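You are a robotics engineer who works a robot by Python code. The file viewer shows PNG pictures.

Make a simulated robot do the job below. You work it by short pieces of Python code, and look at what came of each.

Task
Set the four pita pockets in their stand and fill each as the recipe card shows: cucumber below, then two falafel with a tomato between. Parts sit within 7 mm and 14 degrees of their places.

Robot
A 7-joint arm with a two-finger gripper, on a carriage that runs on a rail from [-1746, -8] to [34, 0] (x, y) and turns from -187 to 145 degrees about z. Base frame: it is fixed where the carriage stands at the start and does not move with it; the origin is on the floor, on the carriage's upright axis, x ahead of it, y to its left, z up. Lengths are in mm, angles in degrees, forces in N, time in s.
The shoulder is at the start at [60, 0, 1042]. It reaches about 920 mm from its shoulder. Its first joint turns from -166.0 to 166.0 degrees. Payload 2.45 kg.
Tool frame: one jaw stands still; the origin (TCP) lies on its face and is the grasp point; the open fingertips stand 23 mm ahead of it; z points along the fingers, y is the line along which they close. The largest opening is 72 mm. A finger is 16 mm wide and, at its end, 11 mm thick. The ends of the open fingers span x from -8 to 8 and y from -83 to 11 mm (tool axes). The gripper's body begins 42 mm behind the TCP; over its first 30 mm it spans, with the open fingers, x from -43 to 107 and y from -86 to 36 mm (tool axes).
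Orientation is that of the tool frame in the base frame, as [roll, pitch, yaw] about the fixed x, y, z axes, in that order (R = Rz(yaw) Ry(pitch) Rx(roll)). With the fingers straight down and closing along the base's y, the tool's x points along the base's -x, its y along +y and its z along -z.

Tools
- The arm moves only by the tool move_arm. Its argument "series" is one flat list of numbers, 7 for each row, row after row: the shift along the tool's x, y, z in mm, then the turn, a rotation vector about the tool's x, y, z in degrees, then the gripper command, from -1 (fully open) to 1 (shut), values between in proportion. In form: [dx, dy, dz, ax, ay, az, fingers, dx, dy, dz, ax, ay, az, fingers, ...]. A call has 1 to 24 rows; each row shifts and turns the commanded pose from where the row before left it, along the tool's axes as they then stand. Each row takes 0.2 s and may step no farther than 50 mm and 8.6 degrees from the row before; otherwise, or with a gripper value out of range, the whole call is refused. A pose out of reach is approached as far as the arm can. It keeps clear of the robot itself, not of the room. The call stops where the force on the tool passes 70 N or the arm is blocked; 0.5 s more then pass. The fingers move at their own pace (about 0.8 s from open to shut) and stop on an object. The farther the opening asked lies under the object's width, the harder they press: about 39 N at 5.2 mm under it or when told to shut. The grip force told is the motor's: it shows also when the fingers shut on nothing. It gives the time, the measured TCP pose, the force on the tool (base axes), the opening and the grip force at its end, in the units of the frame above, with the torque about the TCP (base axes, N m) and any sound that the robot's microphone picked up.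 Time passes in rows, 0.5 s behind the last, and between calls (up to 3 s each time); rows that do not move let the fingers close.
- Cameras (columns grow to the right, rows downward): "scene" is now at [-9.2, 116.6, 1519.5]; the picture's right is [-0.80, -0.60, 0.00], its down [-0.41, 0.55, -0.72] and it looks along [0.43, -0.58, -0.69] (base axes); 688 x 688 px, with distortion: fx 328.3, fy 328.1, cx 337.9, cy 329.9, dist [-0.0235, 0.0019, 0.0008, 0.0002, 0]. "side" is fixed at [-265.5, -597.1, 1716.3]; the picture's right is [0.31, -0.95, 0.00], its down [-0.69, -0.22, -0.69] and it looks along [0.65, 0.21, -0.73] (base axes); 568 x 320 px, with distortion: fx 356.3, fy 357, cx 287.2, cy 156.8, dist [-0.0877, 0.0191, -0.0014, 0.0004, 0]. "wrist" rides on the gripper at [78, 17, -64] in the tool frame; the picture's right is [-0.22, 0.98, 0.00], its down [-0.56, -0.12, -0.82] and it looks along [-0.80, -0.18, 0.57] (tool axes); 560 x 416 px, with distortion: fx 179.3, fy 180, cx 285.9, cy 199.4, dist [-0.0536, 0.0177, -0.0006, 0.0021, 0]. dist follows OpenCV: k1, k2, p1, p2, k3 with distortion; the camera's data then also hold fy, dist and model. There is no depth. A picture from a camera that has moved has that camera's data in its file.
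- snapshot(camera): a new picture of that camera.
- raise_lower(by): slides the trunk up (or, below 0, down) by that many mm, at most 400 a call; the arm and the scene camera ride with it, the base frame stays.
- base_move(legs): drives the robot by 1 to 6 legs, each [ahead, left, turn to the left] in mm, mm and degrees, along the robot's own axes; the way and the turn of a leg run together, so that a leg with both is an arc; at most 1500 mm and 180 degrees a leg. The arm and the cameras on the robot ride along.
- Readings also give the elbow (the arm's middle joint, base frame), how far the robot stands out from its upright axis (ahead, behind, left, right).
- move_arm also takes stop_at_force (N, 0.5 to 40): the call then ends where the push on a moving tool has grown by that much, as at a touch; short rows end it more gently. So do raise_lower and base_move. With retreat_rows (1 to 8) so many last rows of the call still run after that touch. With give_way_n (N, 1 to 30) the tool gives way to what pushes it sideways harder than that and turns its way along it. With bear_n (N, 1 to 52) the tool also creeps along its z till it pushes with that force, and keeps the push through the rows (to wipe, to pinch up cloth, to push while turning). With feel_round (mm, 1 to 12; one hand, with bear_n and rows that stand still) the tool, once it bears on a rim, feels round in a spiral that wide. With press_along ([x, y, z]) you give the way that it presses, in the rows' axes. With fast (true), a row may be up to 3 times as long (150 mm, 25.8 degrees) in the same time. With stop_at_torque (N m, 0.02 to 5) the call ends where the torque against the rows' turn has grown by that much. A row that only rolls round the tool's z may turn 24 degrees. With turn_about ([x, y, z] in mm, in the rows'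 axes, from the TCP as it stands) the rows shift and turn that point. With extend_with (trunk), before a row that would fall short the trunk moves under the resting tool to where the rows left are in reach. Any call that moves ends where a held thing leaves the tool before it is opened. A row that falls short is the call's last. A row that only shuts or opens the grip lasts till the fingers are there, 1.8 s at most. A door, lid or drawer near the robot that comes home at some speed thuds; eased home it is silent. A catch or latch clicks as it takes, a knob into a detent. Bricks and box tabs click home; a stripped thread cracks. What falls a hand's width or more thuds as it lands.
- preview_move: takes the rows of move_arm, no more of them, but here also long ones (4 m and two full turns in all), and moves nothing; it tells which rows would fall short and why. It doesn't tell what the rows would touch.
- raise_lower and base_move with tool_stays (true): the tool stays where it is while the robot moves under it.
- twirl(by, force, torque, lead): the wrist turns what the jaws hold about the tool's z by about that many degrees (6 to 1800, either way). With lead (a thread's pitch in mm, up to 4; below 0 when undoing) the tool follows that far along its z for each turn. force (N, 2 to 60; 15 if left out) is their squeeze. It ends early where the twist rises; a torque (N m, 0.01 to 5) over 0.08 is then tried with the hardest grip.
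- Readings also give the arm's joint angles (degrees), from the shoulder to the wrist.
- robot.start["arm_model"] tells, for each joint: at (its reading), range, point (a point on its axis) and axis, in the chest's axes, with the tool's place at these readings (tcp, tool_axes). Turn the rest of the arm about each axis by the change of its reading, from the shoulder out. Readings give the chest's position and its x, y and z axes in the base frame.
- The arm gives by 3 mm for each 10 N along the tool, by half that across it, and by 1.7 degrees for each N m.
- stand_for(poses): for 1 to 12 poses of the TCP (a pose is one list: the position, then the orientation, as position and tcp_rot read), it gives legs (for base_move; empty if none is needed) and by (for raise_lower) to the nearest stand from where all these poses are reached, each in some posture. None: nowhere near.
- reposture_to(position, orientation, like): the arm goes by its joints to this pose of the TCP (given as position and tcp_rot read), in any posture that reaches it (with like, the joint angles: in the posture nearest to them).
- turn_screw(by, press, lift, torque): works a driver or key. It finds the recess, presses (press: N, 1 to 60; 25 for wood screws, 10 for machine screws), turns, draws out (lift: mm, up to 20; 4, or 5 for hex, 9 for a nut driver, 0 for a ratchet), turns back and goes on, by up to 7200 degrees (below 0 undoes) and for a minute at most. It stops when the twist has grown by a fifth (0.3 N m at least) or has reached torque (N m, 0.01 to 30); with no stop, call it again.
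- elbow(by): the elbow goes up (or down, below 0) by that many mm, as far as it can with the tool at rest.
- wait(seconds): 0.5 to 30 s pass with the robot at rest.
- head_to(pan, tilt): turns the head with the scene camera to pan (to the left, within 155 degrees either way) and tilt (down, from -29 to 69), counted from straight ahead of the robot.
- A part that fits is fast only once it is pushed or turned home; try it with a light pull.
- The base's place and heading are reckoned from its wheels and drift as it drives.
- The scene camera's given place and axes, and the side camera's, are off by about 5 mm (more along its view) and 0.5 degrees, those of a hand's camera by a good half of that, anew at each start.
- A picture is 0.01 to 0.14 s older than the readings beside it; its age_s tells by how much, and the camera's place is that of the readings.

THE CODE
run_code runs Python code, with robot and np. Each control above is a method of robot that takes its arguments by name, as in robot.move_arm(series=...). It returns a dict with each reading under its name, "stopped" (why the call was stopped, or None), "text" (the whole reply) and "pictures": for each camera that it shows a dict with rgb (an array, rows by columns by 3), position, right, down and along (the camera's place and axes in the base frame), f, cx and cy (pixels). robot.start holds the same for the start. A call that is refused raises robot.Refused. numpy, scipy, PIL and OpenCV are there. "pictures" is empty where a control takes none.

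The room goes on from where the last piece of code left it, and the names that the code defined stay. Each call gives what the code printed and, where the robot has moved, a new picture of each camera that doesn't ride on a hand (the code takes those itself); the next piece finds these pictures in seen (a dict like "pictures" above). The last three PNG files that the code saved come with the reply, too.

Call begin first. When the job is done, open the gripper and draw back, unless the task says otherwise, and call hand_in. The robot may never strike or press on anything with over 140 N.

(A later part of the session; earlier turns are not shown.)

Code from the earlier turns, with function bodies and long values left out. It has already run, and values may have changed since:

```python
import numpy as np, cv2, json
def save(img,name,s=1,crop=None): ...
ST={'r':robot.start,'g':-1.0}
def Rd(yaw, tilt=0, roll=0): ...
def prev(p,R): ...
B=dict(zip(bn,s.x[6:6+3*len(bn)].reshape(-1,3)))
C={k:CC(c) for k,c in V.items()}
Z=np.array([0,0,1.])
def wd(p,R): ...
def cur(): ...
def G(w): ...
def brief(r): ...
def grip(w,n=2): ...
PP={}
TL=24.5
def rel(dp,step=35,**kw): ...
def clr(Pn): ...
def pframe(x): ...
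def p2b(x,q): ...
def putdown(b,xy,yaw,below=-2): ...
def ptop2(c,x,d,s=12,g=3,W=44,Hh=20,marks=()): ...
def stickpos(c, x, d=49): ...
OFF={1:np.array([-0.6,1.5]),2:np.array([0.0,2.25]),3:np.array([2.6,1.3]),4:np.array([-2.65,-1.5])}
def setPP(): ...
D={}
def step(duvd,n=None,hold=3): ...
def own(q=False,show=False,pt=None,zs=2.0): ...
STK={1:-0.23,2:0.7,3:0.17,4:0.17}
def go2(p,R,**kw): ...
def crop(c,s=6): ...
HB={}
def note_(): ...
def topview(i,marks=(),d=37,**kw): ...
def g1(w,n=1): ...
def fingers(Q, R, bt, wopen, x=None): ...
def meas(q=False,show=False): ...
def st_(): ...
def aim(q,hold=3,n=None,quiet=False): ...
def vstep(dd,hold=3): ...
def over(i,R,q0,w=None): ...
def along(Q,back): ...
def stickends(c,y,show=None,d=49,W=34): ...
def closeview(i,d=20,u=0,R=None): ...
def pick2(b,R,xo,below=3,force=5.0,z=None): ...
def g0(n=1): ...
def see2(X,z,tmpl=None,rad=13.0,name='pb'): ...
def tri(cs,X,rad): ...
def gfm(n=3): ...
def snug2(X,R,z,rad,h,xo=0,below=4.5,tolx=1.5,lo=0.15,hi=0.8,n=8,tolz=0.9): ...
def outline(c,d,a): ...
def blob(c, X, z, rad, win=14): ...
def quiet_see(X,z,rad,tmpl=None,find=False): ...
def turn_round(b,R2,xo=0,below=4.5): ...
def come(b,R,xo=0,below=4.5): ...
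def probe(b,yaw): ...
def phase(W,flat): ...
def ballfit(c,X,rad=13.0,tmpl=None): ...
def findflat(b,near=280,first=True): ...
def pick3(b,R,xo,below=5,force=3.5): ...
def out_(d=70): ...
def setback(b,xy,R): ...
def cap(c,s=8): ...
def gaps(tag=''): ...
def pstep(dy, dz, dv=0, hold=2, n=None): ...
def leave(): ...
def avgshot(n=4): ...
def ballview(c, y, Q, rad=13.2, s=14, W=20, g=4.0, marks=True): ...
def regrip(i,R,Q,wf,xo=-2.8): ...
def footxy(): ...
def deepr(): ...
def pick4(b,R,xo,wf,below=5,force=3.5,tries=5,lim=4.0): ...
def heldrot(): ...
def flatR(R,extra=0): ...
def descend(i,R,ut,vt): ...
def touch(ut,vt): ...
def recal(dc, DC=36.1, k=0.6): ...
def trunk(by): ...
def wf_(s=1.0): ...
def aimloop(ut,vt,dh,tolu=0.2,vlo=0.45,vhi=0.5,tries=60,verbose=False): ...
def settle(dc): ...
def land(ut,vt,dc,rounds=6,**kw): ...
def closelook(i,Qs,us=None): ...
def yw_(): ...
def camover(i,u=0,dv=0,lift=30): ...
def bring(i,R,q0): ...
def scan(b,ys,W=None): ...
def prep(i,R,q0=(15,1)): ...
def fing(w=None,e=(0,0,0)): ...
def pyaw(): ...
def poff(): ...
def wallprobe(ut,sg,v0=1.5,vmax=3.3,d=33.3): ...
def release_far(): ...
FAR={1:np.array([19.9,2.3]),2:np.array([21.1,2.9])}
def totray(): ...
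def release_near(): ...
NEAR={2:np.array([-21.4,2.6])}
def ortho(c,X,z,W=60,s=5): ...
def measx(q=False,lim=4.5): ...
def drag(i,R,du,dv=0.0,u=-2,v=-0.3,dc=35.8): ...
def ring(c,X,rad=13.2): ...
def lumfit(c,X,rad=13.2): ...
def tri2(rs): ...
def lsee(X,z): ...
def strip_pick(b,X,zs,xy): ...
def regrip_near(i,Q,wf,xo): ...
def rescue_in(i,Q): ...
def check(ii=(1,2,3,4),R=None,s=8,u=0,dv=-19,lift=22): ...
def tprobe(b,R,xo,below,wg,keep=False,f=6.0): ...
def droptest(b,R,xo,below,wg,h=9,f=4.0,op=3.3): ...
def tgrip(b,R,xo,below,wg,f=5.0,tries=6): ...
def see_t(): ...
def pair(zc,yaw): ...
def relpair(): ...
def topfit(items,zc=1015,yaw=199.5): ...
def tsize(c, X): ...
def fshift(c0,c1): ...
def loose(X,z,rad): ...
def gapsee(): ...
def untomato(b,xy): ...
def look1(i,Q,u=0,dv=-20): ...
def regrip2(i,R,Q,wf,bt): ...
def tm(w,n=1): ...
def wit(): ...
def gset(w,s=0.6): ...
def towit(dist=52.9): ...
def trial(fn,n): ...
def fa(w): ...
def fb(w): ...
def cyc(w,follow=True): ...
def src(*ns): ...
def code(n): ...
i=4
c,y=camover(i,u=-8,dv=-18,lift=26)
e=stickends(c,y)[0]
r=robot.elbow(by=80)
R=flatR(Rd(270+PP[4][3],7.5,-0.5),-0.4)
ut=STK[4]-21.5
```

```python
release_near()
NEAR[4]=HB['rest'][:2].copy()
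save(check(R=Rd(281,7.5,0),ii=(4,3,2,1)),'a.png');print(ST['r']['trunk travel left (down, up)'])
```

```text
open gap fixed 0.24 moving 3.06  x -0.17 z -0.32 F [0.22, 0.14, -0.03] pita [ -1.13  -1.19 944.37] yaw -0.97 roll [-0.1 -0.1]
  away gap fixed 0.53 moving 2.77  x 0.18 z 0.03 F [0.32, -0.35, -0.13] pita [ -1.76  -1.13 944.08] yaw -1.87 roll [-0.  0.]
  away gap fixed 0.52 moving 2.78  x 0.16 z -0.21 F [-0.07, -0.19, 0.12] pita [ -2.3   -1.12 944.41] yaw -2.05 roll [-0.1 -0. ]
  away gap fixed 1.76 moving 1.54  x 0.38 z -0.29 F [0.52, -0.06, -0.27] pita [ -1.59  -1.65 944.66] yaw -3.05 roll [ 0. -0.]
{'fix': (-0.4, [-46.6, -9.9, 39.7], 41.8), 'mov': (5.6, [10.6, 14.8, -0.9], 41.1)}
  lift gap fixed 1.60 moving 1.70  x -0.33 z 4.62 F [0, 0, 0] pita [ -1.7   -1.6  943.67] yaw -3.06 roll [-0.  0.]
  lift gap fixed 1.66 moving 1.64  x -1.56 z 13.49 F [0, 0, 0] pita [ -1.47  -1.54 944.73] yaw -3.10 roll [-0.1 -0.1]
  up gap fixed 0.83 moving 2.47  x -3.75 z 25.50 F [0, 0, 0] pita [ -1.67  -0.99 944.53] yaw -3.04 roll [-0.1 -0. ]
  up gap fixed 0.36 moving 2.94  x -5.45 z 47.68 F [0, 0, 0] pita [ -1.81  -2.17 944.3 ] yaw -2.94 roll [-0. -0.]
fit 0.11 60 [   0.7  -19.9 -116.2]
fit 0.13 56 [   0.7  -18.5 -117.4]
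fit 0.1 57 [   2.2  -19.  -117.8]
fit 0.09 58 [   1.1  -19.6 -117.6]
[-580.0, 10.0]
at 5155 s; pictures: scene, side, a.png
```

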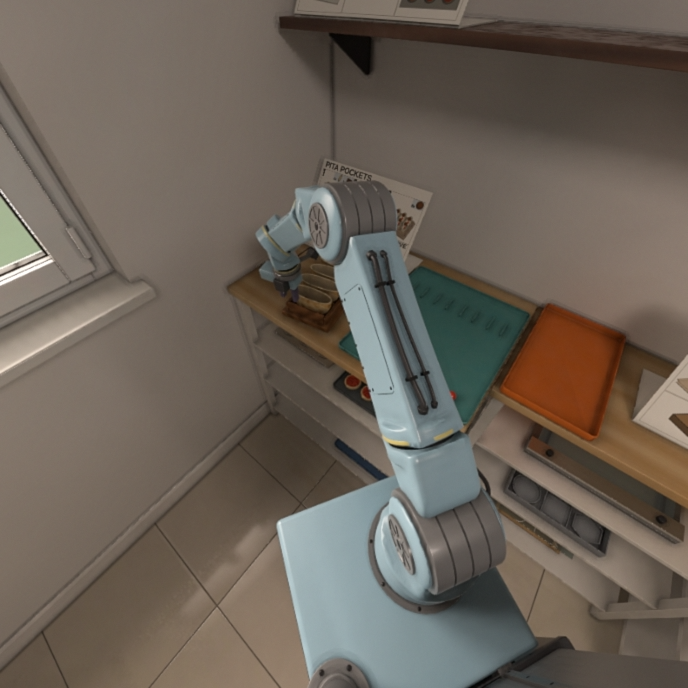

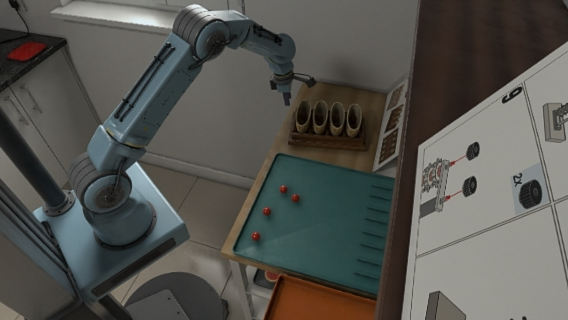

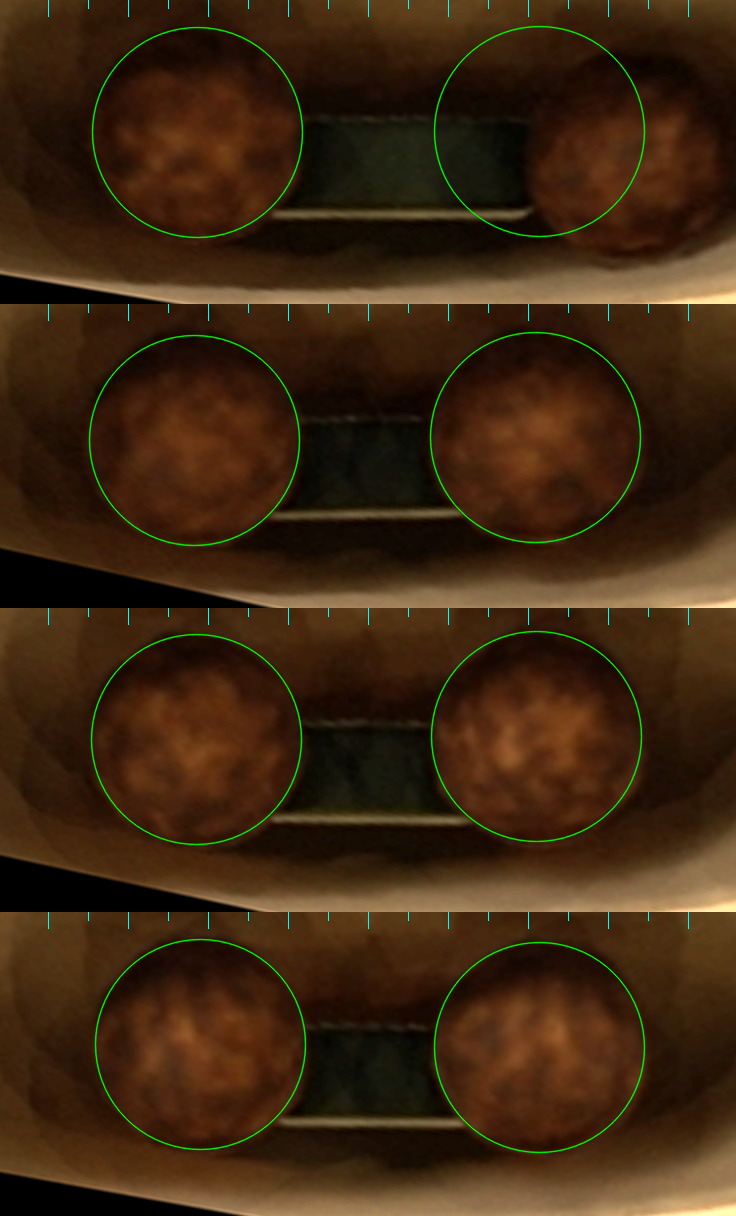

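```python
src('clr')
def fprof(Q,R,bt,yaw,side=-1):
    M=pframe([0,0,0,yaw])[1];out=[]
    for z in (TL,15,5,0,-5,-10,-15,-20,-25):
        y=np.interp(-z,[-TL,0,20,42],[11,12,14,15]);q=np.array(Q)+(np.array([8*side,y,z])-bt)@R.T@M
        if q[2]>-2.5: out.append('z%d:%.1f(%.0f,%.0f,%.0f)'%(z,clr(q[None])[0],*q))
    return ' '.join(out)
EV=[((-18.74,-2.32,27.52),Rd(280.14,7.5,11.5),np.array([2.99,-12.87,19.63]),5.54),
((-18.85,-1.55,21.91),Rd(280.14,7.5,11.5),np.array([2.99,-12.87,19.63]),8.17),
((-23.0,2.79,36.7),Rd(280.9,7.5,1.0),np.array([-2.76,-13.28,20.62]),7.75),
((-21.8,2.6,36.4),Rd(280.9,7.5,1.0),np.array([-2.76,-13.28,20.62]),8.93),
((-21.25,2.41,36.42),Rd(280.9,7.5,1.0),np.array([-2.76,-13.28,20.62]),10.16),
((-22.43,2.75,35.7),Rd(282.77,7.5,-4.3),np.array([-2.05,-13.35,19.86]),10.39)]
for e_ in EV:
    print('+v',fprof(*e_,side=-1));print('   -v',fprof(*e_,side=1))
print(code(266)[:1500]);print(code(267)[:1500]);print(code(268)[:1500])
```

```text
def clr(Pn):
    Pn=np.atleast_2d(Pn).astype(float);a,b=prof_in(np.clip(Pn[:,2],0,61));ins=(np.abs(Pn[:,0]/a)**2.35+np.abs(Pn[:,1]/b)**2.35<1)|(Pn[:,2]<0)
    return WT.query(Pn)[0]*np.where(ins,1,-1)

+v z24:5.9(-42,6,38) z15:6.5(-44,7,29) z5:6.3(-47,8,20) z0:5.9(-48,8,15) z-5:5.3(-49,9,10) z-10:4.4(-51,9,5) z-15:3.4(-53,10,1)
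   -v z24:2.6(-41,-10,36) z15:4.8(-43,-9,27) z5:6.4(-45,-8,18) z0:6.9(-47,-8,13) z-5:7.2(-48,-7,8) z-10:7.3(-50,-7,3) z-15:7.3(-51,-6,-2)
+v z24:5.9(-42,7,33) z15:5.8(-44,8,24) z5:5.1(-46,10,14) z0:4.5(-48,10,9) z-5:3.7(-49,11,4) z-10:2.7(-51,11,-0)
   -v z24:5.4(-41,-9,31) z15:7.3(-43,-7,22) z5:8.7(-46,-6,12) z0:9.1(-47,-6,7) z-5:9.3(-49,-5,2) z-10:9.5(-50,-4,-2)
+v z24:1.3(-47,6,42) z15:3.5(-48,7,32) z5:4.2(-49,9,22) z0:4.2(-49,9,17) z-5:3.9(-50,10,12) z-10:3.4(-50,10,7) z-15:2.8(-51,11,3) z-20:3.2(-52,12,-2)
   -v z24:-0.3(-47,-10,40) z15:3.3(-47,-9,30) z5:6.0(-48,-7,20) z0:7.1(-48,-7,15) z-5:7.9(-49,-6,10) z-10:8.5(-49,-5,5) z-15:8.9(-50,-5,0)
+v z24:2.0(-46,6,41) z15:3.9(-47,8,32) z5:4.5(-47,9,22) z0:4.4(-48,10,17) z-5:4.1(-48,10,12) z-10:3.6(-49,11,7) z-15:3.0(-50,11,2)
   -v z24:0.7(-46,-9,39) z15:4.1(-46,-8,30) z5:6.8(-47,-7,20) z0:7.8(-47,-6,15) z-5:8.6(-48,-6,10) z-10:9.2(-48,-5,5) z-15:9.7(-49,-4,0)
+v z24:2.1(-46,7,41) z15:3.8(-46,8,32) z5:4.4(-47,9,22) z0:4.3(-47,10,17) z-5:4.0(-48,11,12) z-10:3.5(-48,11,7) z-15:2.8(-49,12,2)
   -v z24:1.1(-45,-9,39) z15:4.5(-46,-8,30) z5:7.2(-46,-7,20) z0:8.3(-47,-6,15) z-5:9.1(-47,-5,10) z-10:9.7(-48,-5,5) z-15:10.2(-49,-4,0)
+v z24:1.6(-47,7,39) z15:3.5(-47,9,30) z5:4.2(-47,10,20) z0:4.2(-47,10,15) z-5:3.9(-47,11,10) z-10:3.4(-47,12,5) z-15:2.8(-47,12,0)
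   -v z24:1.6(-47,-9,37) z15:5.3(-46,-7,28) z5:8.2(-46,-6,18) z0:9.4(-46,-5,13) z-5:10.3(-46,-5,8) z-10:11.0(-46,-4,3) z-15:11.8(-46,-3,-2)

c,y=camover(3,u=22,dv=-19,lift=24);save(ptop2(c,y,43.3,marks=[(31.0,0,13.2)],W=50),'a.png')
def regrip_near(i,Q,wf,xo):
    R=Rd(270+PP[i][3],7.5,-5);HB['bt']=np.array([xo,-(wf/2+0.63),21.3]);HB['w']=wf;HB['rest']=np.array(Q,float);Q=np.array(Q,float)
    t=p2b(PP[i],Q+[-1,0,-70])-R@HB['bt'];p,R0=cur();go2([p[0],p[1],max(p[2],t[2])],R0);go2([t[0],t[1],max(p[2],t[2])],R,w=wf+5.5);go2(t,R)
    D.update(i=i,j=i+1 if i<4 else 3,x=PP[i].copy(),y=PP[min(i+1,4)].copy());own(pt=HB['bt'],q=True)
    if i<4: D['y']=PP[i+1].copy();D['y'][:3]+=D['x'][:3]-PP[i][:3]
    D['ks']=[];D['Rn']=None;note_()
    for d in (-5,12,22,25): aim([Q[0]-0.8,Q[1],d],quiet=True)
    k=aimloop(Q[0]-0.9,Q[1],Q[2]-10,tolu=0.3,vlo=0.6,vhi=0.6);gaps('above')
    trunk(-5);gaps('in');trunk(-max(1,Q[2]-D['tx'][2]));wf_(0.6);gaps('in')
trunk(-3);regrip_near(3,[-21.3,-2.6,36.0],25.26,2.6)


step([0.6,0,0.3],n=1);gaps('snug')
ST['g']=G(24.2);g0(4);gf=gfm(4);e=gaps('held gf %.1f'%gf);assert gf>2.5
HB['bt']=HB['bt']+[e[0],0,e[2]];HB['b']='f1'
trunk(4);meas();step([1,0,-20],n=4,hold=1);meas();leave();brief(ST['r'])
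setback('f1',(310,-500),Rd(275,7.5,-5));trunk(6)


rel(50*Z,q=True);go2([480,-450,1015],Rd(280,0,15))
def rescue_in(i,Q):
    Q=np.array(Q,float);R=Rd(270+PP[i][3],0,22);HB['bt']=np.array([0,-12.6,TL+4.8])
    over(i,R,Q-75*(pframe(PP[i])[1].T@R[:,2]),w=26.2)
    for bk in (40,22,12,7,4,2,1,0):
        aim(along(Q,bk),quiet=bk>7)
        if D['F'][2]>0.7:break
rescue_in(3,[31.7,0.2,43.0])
at 5155 s; pictures: none, as the robot has not moved
```

```python
def fmin(Q,R,bt,yaw):
    M=pframe([0,0,0,yaw])[1];zs=np.arange(TL,-30,-0.5);ys=np.interp(-zs,[-TL,0,20,42],[11,12,14,15]);o=[]
    for side in (-1,1):
        q=np.array(Q)+(np.c_[np.full(len(zs),8.*side),ys,zs]-bt)@R.T@M;m=q[:,2]>-0.3;cl_=clr(q[m]);z_=zs[m]
        o+=[cl_[z_>10].min(),cl_[z_<=10].min()]
    return np.round(o,1)
for e_ in EV: print(fmin(*e_))
for tilt,roll in ((7.5,0),(7.5,-2),(6,0),(5,2),(4,3)):
  for below in (2,0):
    for xo in (-3,-4,-5):
        R_=Rd(270+10.8,tilt,roll);bt=np.array([xo,-13.1,TL-below]);Q=[-22.3,2.4,36]
        print(tilt,roll,below,xo,round(wd(p2b(PP[4],Q)-R_@bt,R_)),fmin(Q,R_,bt,10.8))
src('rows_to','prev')
```

```text
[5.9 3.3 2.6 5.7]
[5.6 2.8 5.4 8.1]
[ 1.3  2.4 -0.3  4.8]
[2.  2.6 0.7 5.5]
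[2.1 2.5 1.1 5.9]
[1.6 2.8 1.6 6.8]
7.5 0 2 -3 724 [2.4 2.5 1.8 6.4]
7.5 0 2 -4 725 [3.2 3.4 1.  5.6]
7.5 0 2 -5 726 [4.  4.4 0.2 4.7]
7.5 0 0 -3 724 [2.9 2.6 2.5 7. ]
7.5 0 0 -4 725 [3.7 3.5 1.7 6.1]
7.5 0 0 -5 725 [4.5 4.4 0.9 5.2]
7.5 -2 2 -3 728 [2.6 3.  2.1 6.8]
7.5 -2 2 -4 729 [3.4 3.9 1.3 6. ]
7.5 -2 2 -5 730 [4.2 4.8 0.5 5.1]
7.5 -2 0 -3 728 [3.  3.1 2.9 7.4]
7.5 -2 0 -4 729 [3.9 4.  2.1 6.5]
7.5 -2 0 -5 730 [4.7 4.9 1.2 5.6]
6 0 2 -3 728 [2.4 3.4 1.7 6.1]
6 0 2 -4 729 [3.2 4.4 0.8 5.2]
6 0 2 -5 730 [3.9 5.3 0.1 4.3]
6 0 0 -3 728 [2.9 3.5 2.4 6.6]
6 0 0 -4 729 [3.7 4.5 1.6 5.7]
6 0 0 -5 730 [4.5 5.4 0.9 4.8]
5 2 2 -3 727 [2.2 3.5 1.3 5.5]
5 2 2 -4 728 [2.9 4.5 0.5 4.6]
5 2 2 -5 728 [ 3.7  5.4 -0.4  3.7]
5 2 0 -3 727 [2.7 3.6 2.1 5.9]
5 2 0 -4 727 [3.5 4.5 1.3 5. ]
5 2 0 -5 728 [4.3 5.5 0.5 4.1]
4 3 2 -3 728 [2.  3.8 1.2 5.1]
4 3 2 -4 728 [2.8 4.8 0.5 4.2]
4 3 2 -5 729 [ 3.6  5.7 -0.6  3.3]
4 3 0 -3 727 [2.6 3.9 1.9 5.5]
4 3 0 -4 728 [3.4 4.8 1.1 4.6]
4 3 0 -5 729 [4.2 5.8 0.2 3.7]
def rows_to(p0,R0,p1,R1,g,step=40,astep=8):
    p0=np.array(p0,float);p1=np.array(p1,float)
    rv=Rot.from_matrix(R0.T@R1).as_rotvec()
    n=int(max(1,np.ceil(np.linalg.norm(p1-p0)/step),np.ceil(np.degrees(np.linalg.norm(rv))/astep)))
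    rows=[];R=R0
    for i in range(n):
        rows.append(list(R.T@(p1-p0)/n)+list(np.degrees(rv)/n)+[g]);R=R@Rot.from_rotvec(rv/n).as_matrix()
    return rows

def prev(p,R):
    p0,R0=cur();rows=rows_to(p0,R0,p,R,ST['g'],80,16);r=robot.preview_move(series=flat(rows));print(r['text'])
at 5155 s; pictures: none, as the robot has not moved
```

```python
trunk(-10)
for tilt,roll in ((6,0),(4,0),(2,0)):
    R_=Rd(270+8,tilt,roll);bt=np.array([-4.3,-13.1,TL-1]);t=p2b(PP[4],[-21,2.4,36])-R_@bt;print(tilt,round(wd(t,R_)));prev(t,R_)
R=Rd(281,7.5,0)
c,y=camover(4,u=8,dv=-19,lift=24);print(y,PP[4]);yaw4=y[3]
save(np.vstack([ptop2(c,y,36.0,marks=[(*NEAR[4],13.2)],W=50,s=10),ptop2(c,y,43.3,marks=[(32.5,0,13.2)],W=50,s=10)]),'a.png')
```

```text
6 731
every row is in reach
4 737
every row is in reach
2 742
would fall short: row 3 (row 3: joint 7 at its end (1 is at the shoulder); short by 9.0 mm and 0.0 degrees; no clear posture reaches the last pose from here; it does with the tool turned by [-18.0, -24.0, 1.0] degrees about the base axes; with extend_with the robot looks for a place from which the rows are in reach)
fit 0.12 56 [  11.1  -19.1 -118.4]
[ 661.15 -531.67  945.17    7.92    0.05   -0.03] [ 662.86 -531.48  944.6    10.9     0.      0.  ]
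at 5159 s; pictures: scene, side, a.png
```

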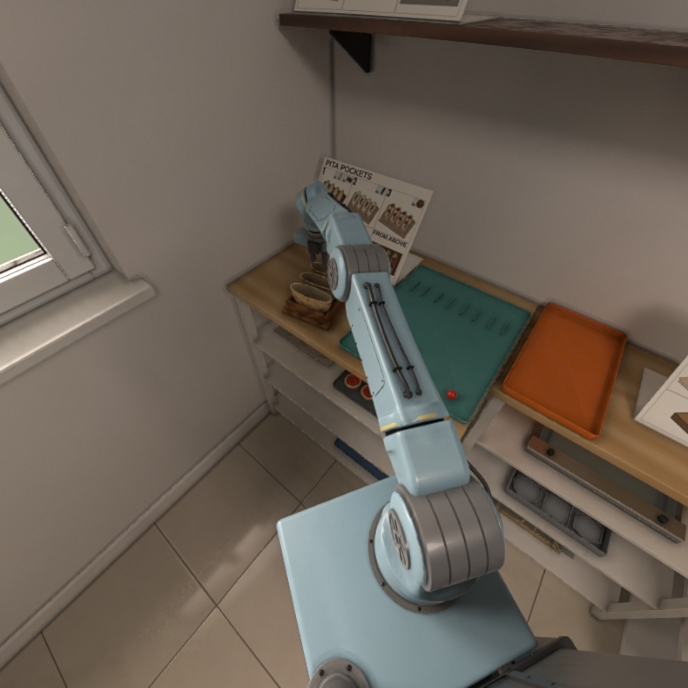

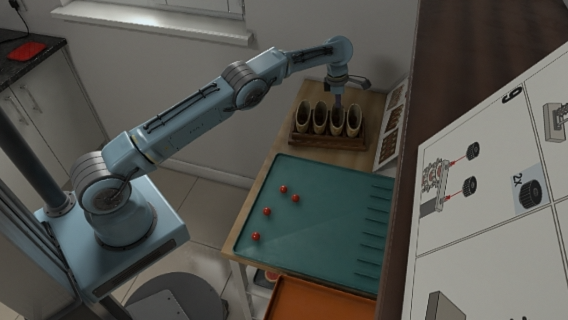

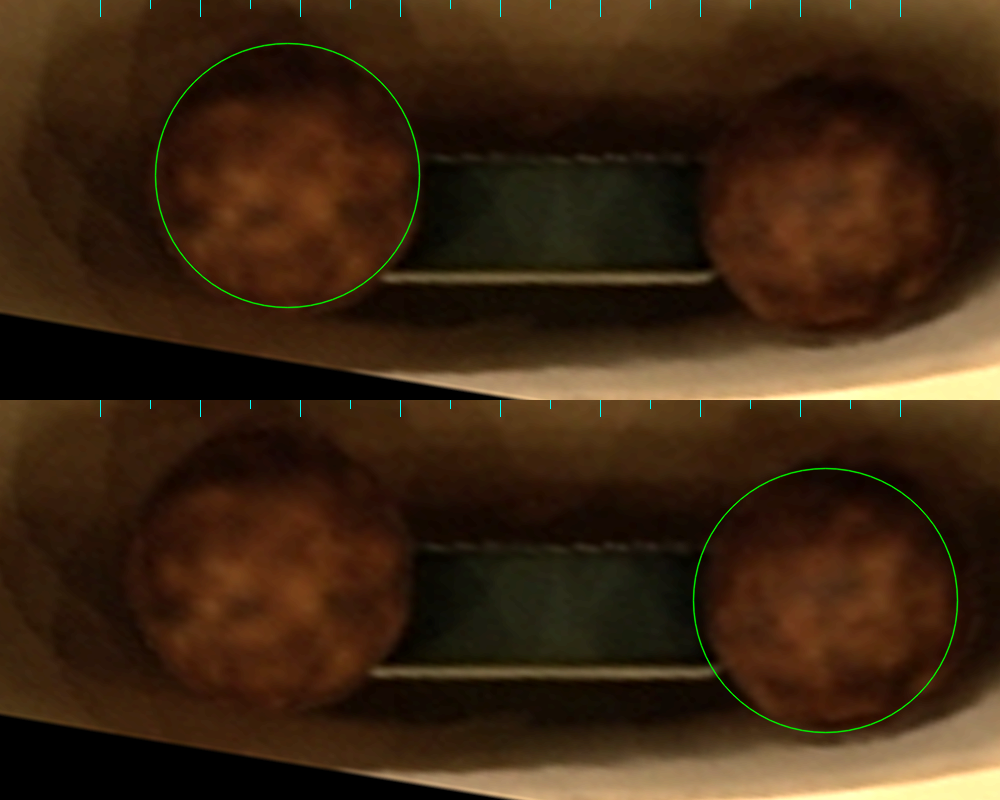

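```python
OFF[4]=np.array([-0.7,0.1]);PP[4][3]=7.9;setPP()
def regrip_n(i,Q,wf,R,bt,extra=5.5):
    HB['bt']=np.array(bt,float);HB['w']=wf;HB['rest']=np.array(Q,float);Q=np.array(Q,float)
    t=p2b(PP[i],Q+[-1,0,-70])-R@HB['bt'];p,R0=cur();go2([p[0],p[1],max(p[2],t[2])],R0);go2([t[0],t[1],max(p[2],t[2])],R,w=wf+extra);go2(t,R)
    D.update(i=i,j=i+1 if i<4 else 3,x=PP[i].copy(),y=PP[min(i+1,4)].copy());own(pt=HB['bt'],q=True)
    if i<4: D['y']=PP[i+1].copy();D['y'][:3]+=D['x'][:3]-PP[i][:3]
    D['ks']=[];D['Rn']=None;note_()
    for d in (-5,12,22,25): aim([Q[0]-0.8,Q[1],d],quiet=True)
    k=aimloop(Q[0]-1.0,Q[1],Q[2]-10,tolu=0.3,vlo=0.6,vhi=0.4);gaps('above')
    trunk(-5);gaps('in');trunk(-max(1,Q[2]-D['tx'][2]));wf_(0.6);gaps('in')
R=Rd(270+PP[4][3],6,0)
regrip_n(4,[-21.1,2.1,36.2],24.95,R,[-4.0,-13.1,TL-2.0])
print(fmin(D['tx'],C['hov']['tcp'][1],HB['bt'],D['x'][3]),ST['r']['joint angles'],ST['r']['trunk travel left (down, up)'])
```

```text
above gap fixed 1.06 moving 4.44  x -1.05 z 10.38 F [-0.2, 0.24, 0.54] pita [ -0.49   1.2  943.44] yaw -3.08 roll [-0. -0.]
  in gap fixed 1.17 moving 4.33  x -0.73 z 5.71 F [0, 0, 0] pita [ -0.42   1.39 943.1 ] yaw -2.97 roll [-0.  0.]
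  in gap fixed 1.05 moving 4.45  x -0.02 z -0.39 F [0.19, 0.0, -0.05] pita [ -0.59   1.22 943.48] yaw -3.19 roll [ 0. -0.]
[3.5 5.3 0.3 4.4] [13.1, 76.2, 8.9, 24.8, -38.8, 89.5, -164.0] [-559.0, 31.0]
at 5175 s; pictures: scene, side
```

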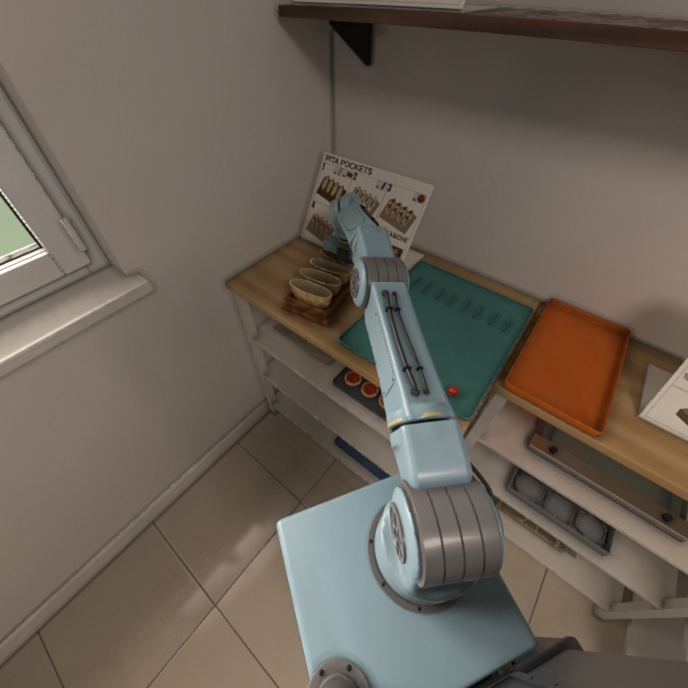

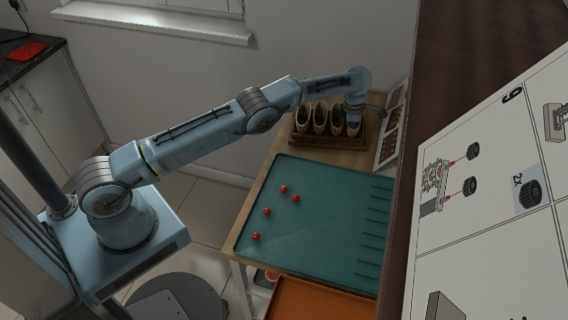

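```python
step([0.6,0,0.0],n=1);gaps('snug')
ST['g']=G(24.0);g0(4);gf=gfm(4);e=gaps('held gf %.1f'%gf);assert gf>2.5
HB['bt']=HB['bt']+[e[0],0,e[2]];HB['b']='f6'
trunk(4);meas();trunk(7);meas();step([1,0,-20],n=4,hold=1);meas();leave();brief(ST['r'])
totray()
ca,cb=setback('f6',(330,-500),Rd(280,6,0));save(np.hstack([crop(ca),crop(cb)]),'a.png')
```

```text
snug gap fixed 0.15 moving 5.35  x 0.51 z -0.40 F [0.15, -0.11, -0.03] pita [ -0.89   0.73 943.54] yaw -3.11 roll [-0.  -0.1]
  held gf 5.3 gap fixed 0.20 moving -1.15  x 0.49 z 0.49 F [0.27, 0.62, 0.41] pita [ -0.81   0.76 942.66] yaw -2.84 roll [ 0. -0.]
  ball [-21.36   1.93  32.86] F [0, 0, 0] pita [ -0.8    0.82 943.3 ] yaw -3.11 roll [-0. -0.]
  ball [-21.29   1.97  25.42] F [0, 0, 0] pita [ -0.83   0.82 942.88] yaw -2.99 roll [-0.1 -0. ]
  ball [-19.36   1.8    4.76] F [0, 0, 0] pita [ -1.76   0.96 942.21] yaw -3.11 roll [-0.3 -0. ]
t 5182.3 pos [628.4, -534.5, 997.8] F [-0.2, -0.8, -0.3] w 25.3 gf 5.1 J [12, 77, 14, 13, -49, 103, -170] 
   err [ -0.24   0.67 -17.09] [-0.05 -0.    0.02]
   err [-0.47 -1.92 -0.47] [-0.14 -0.08  0.08]
set down [ -1.4 -12.6  20.8] [ 331.6 -501.4  876.3] (array([ 0.5, -0.7, -0.9]), 0.81)
at 5200 s; pictures: scene, side, a.png
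```

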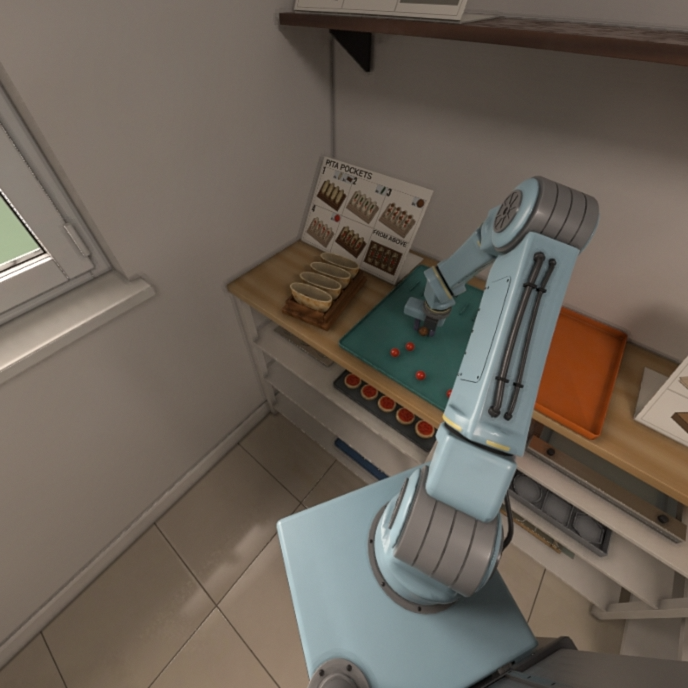

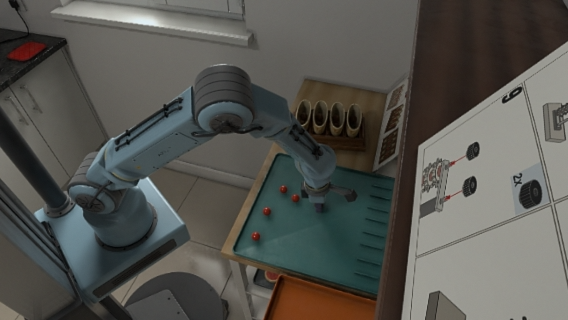

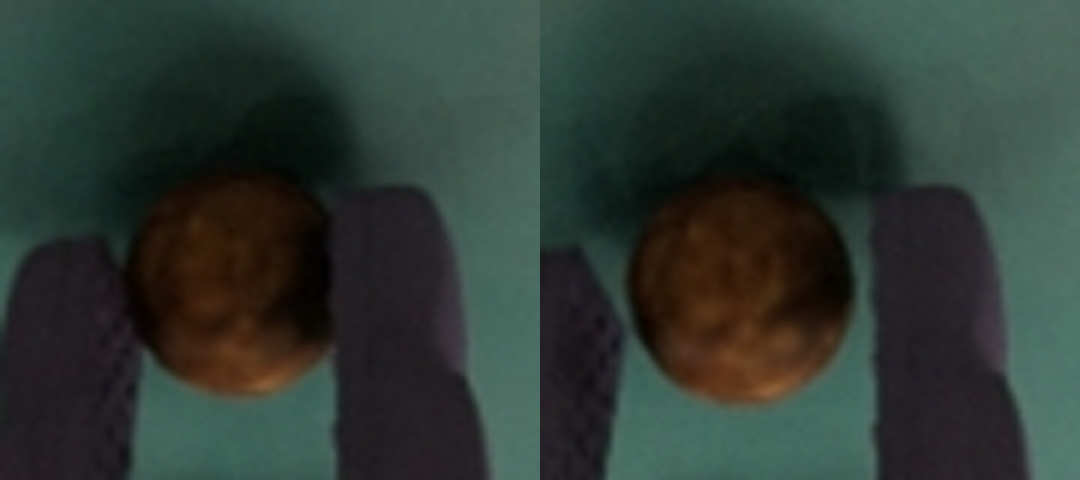

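```python
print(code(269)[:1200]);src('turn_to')
rel(50*Z,q=True);trunk(ST['r']['trunk travel left (down, up)'][1]-16);go2([480,-450,1015],Rd(280,0,15))
R_=Rd(270+PP[4][3],0,22);print(wd(p2b(PP[4],[32.5,0,43])-R_@[0,-12.6,TL+4.8],R_))
rescue_in(4,[32.3,0.1,43.0]);print(ST['r']['joint angles'])
```

```text
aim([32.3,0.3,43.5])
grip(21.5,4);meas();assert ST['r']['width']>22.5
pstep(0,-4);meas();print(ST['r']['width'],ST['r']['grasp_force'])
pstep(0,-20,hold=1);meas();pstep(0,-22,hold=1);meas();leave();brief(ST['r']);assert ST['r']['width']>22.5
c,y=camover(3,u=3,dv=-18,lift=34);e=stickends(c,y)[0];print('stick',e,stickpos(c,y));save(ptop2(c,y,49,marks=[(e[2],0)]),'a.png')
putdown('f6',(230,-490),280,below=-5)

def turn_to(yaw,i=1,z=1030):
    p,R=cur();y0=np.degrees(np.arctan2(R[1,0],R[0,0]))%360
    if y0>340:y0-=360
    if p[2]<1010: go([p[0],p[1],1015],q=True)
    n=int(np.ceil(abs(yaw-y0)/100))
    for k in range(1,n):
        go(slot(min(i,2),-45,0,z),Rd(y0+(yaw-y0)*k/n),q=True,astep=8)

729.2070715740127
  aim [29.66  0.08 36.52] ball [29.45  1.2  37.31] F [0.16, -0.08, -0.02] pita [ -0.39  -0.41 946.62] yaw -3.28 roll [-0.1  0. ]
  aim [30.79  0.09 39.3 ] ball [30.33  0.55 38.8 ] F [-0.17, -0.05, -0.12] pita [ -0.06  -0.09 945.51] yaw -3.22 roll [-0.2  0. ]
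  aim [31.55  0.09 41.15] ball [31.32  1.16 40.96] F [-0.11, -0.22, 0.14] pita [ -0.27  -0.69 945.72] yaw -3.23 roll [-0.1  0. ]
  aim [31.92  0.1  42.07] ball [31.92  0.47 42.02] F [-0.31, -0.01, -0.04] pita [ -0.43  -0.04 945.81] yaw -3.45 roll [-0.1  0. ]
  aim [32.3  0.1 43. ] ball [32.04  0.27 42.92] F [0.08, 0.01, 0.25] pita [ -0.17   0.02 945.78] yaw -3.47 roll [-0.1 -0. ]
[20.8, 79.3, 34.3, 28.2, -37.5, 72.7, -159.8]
at 5216 s; pictures: scene, side
```

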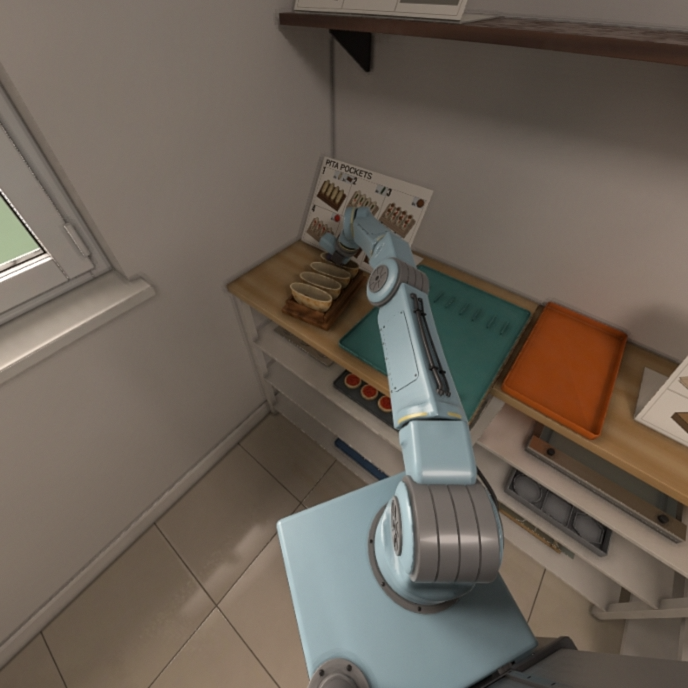

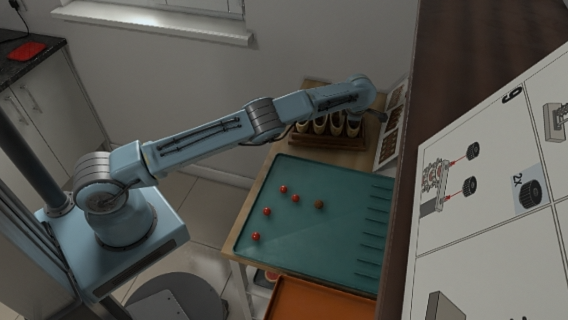

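```python
aim([33.0,0.2,43.5])
grip(21.5,4);meas();assert ST['r']['width']>22.5
pstep(0,-4);meas();print(ST['r']['width'],ST['r']['grasp_force'])
pstep(0,-20,hold=1);meas();pstep(0,-22,hold=1);meas();leave();brief(ST['r']);assert ST['r']['width']>22.5
c,y=camover(4,u=3,dv=-18,lift=34);e=stickends(c,y)[0];print('stick',e,stickpos(c,y),y);save(ptop2(c,y,49,marks=[(e[2],0)]),'a.png')
```

```text
aim [33.   0.2 43.5] ball [33.12 -0.23 43.6 ] F [0.15, -0.09, -0.1] pita [ -0.44   1.08 945.96] yaw -4.28 roll [-0.1  0.1]
t 5218.0 pos [671.2, -531.2, 923.0] F [0.8, 0.8, -0.5] w 23.9 gf 19.2 J [20, 79, 34, 26, -37, 73, -160] 
  ball [33.15 -0.32 43.55] F [-0.05, -0.09, -0.22] pita [ -0.52   0.5  945.91] yaw -3.14 roll [-0.1  0. ]
  ball [31.49  0.36 40.07] F [-0.11, 0.15, -0.11] pita [ -0.41  -0.21 946.14] yaw -3.06 roll [-0.1  0. ]
23.9 19.3
  ball [23.78  0.01 21.52] F [0, 0, 0] pita [ -0.23   0.08 946.1 ] yaw -3.01 roll [-0.1  0.1]
  ball [14.73 -0.24  0.77] F [0, 0, 0] pita [  0.59   0.25 945.77] yaw -2.76 roll [0. 0.]
t 5223.4 pos [641.0, -533.2, 998.7] F [0.4, -0.2, 0.5] w 23.8 gf 19.0 J [25, 69, 34, 39, -36, 72, -158] 
fit 0.11 30 [   3.2  -19.  -101.3]
stick [-34.   0. -17.] [-0.5  4.7 63.   9.4] [ 661.78 -530.84  945.36    8.17   -0.      0.  ]
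at 5226 s; pictures: scene, side, a.png
```

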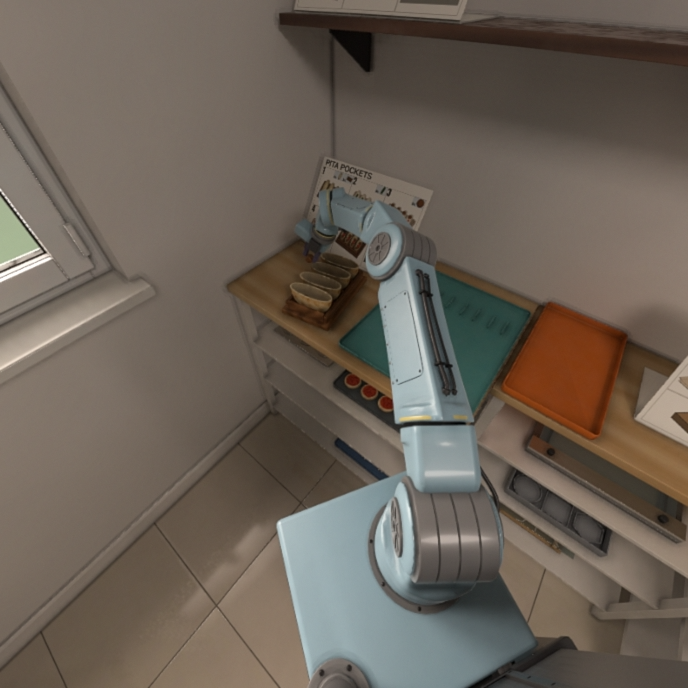

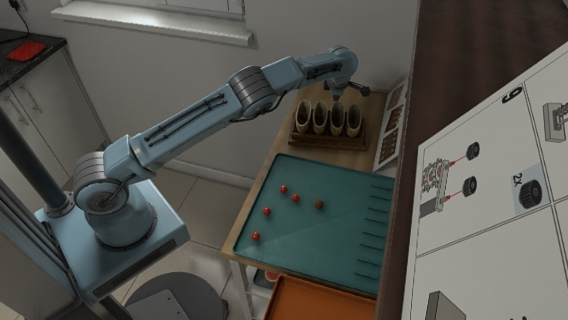

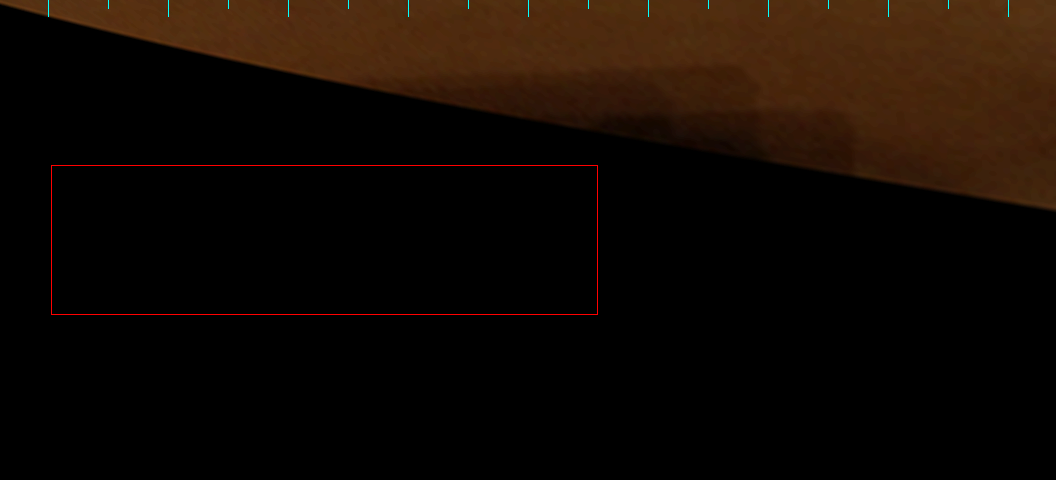

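```python
PP[4][3]=8.0
putdown('f5',(410,-490),280,below=-5)
come('f5',Rd(280))
W5=scan('f5',[280,265,250,235,295]);print(phase(W5,23.5),B['f5'])
```

```text
t 5233.5 pos [399.4, -492.2, 902.3] F [0.0, 0.1, 0.1] w 23.8 gf 19.3 J [40, 53, 24, 92, -43, 47, -144] STOP stopped in row 13: the force on the tool changed by as much as was asked; the commanded pose now lies on the row's line, as far along as the tool got
   err [ 1.12 -0.13  1.8 ] [ 0.08  0.12 -0.1 ]
t 5234.6 pos [399.4, -492.2, 902.4] F [-0.3, 0.5, 0.3] w 32.8 gf 0.0 J [40, 53, 24, 92, -43, 47, -144] 
f5 [ 411.09 -489.96  875.4 ] 13.264101753157842 72
  yaw 280 width 25.04 before [  0.2 -13.8  20.5] after [  0.2 -13.6  20.5]
  yaw 265 width 24.49 before [  0.  -13.4  20.5] after [  0.5 -12.4  20.5]
  yaw 250 width 25.26 before [ -0.6 -13.5  20.6] after [ -1.4 -13.6  20.6]
  yaw 235 width 25.47 before [  0.2 -14.   19.9] after [  0.3 -13.9  19.9]
  yaw 295 width 24.94 before [  1.4 -13.8  19.7] after [  0.9 -13.5  19.6]
(np.float64(35.75), np.float64(0.27269069871257595)) [ 410.82 -490.41  876.3 ]
at 5274 s; pictures: scene, side
```

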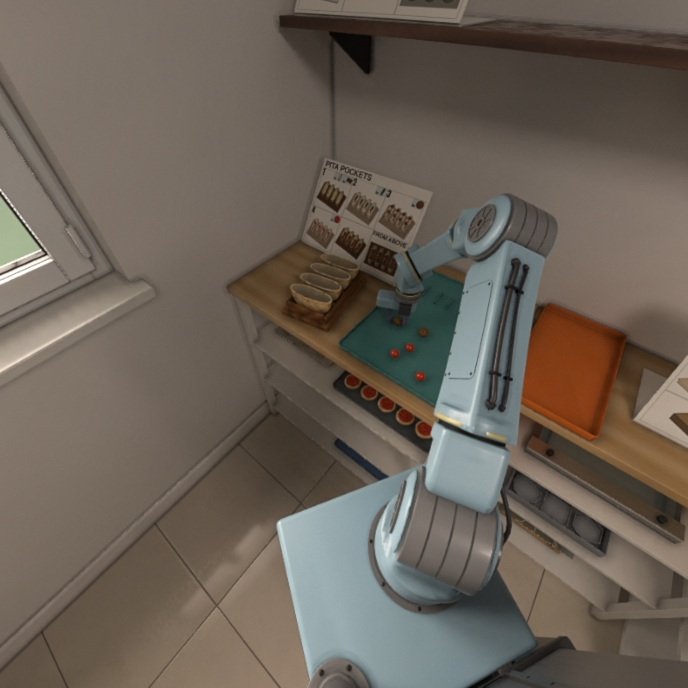

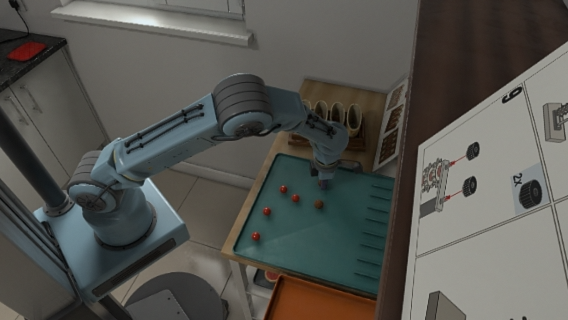

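```python
scan('f5',[310,325],W5)
if min(W5.values())>24.0:
    turn_round('f5',Rd(270));scan('f5',[220,205,190,175,160],W5)
print(sorted((round(k),float(round(v,2))) for k,v in W5.items()),B['f5'],ST['r']['joint angles'])
```

```text
yaw 310 width 25.41 before [ -0.4 -13.6  20.2] after [ -0.7 -13.9  20.2]
  yaw 325 width 25.23 before [ -1.  -13.9  20. ] after [ -1.  -13.6  20. ]
  yaw 220 width 24.80 before [ -1.3 -13.8  20.4] after [ -0.8 -13.1  20.4]
  yaw 205 width 24.08 before [ -0.1 -13.7  20.3] after [ -0.5 -12.2  20.3]
  yaw 190 width 25.11 before [  0.8 -13.6  19.9] after [  0.6 -13.3  19.9]
  yaw 175 width 25.30 before [ -0.8 -13.8  20.5] after [ -1.1 -13.9  20.5]
  yaw 160 width 24.52 before [  0.7 -13.2  20.4] after [ -0.1 -13.   20.4]
[(160, 24.52), (175, 25.3), (190, 25.11), (205, 24.08), (220, 24.8), (235, 25.47), (250, 25.26), (265, 24.49), (280, 25.04), (295, 24.94), (310, 25.41), (325, 25.23)] [ 409.38 -483.58  876.3 ] [58.1, 69.4, 62.1, 95.0, -89.3, 73.2, -4.4]
at 5328 s; pictures: scene, side
```

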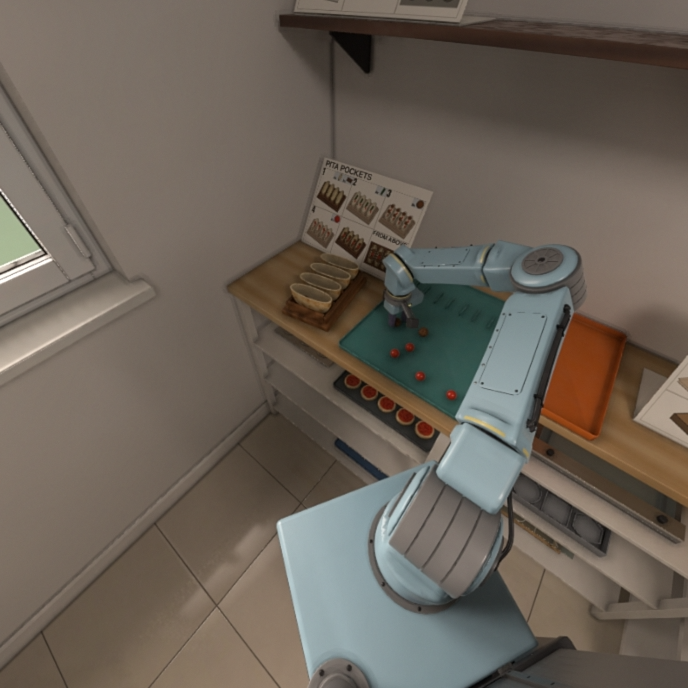

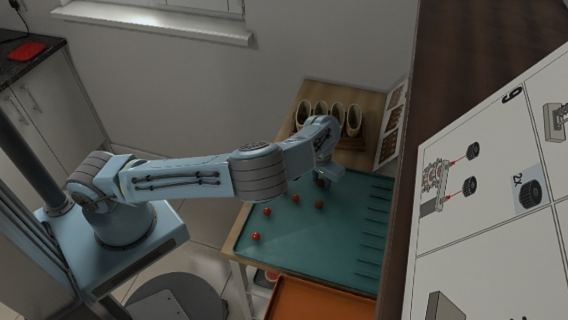

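```python
turn_round('f5',Rd(185))
Wb=scan('f5',[204,211,208])
print(B['f5'])
```

```text
yaw 204 width 23.50 before [ -0.4 -13.1  20.2] after [ -0.7 -12.5  20.2]
  yaw 211 width 24.02 before [  0.4 -13.4  19.7] after [  0.3 -13.1  19.7]
  yaw 208 width 24.05 before [  0.5 -13.3  20. ] after [  0.9 -12.4  20. ]
[ 408.26 -479.68  876.3 ]
at 5351 s; pictures: scene, side
```

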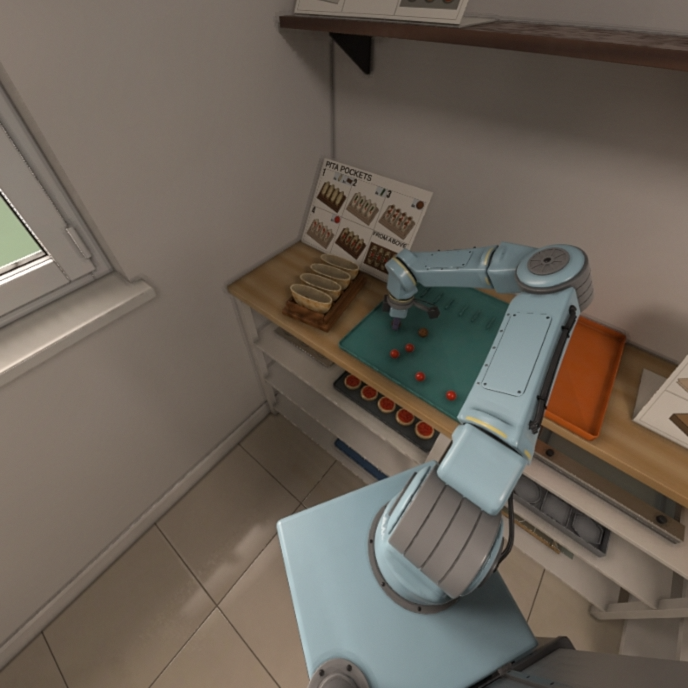

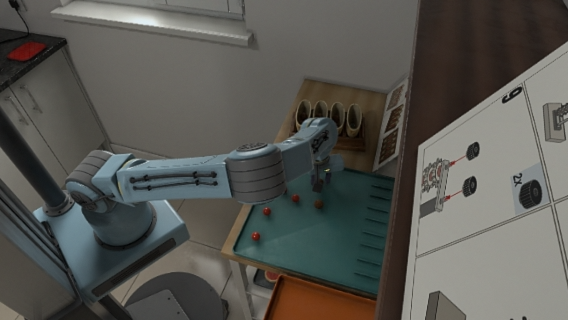

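```python
R_=Rd(278,7.5,13);print(wd(p2b(PP[4],[21.7,2.4,36])-R_@[-2.2,-13.3,20],R_),ST['r']['trunk travel left (down, up)'])
im=pick4('f5',Rd(182,7.5,12.5),xo=-2.2,wf=25.2,below=4.5,lim=2.2,tries=4)
print(HB['rot'],HB['w']);save(im,'a.png')
```

```text
723.0334624461692 [-576.0, 14.0]
gf 3.1 width 25.15 before [ -2.32 -14.02  20.23] [-0.3 -0.1 -0.4] held [ -3.3  -13.6   19.93] [-5.6 -0.7 -0.9]
gf 1.3 width 24.86 before [ -2.1  -13.46  19.51] [ 0.2 -0.3 -0.5] held [ -1.54 -12.75  19.34] [0.1 0.3 0.1]
gf 0.7 width 24.49 before [ -1.87 -13.23  19.71] [0.5 0.1 0.2] held [ -1.92 -12.86  19.63] [-0.7 -0.6 -0.1]
gf 5.3 width 24.40 before [ -2.21 -13.44  20.18] [-0.7  0.  -1.6] held [ -1.85 -12.39  20.01] [-1.7 -0.7 -0.4]
bt [ -1.85 -12.78  20.01]
[-1.7 -0.7 -0.4] 24.398666666666674
at 5378 s; pictures: scene, side, a.png
```

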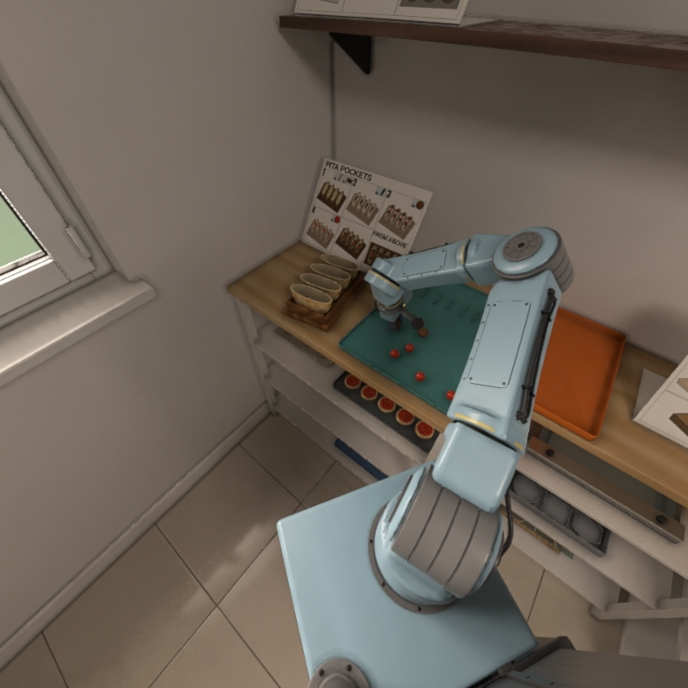

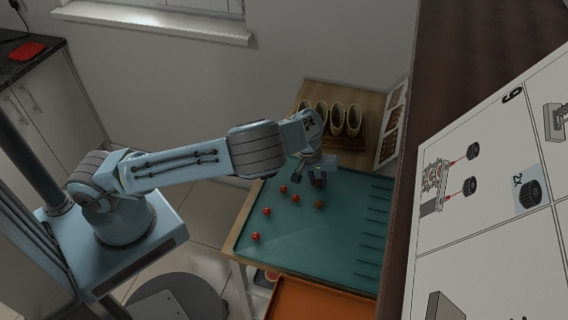

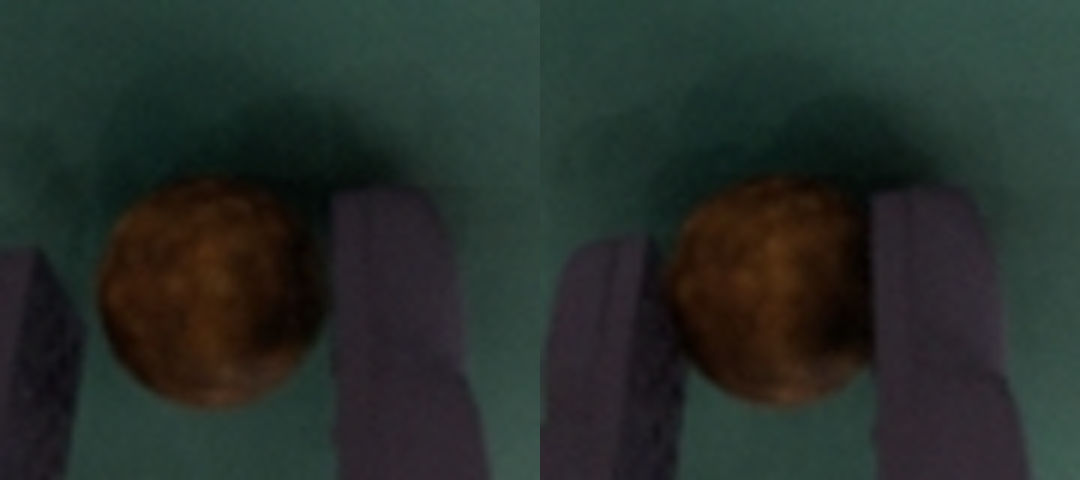

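```python
ST['g']=G(33);g0(3)
Wb=scan('f5',[184,194,204])
print(B['f5'])
```

```text
yaw 184 width 24.69 before [ -0.  -13.7  19.8] after [  0.3 -13.3  19.8]
  yaw 194 width 25.33 before [ -0.1 -13.9  19.6] after [ -0.1 -14.   19.5]
  yaw 204 width 25.35 before [ -0.3 -13.7  20.1] after [ -0.7 -13.9  20.1]
[ 409.57 -478.1   876.3 ]
at 5398 s; pictures: scene, side
```

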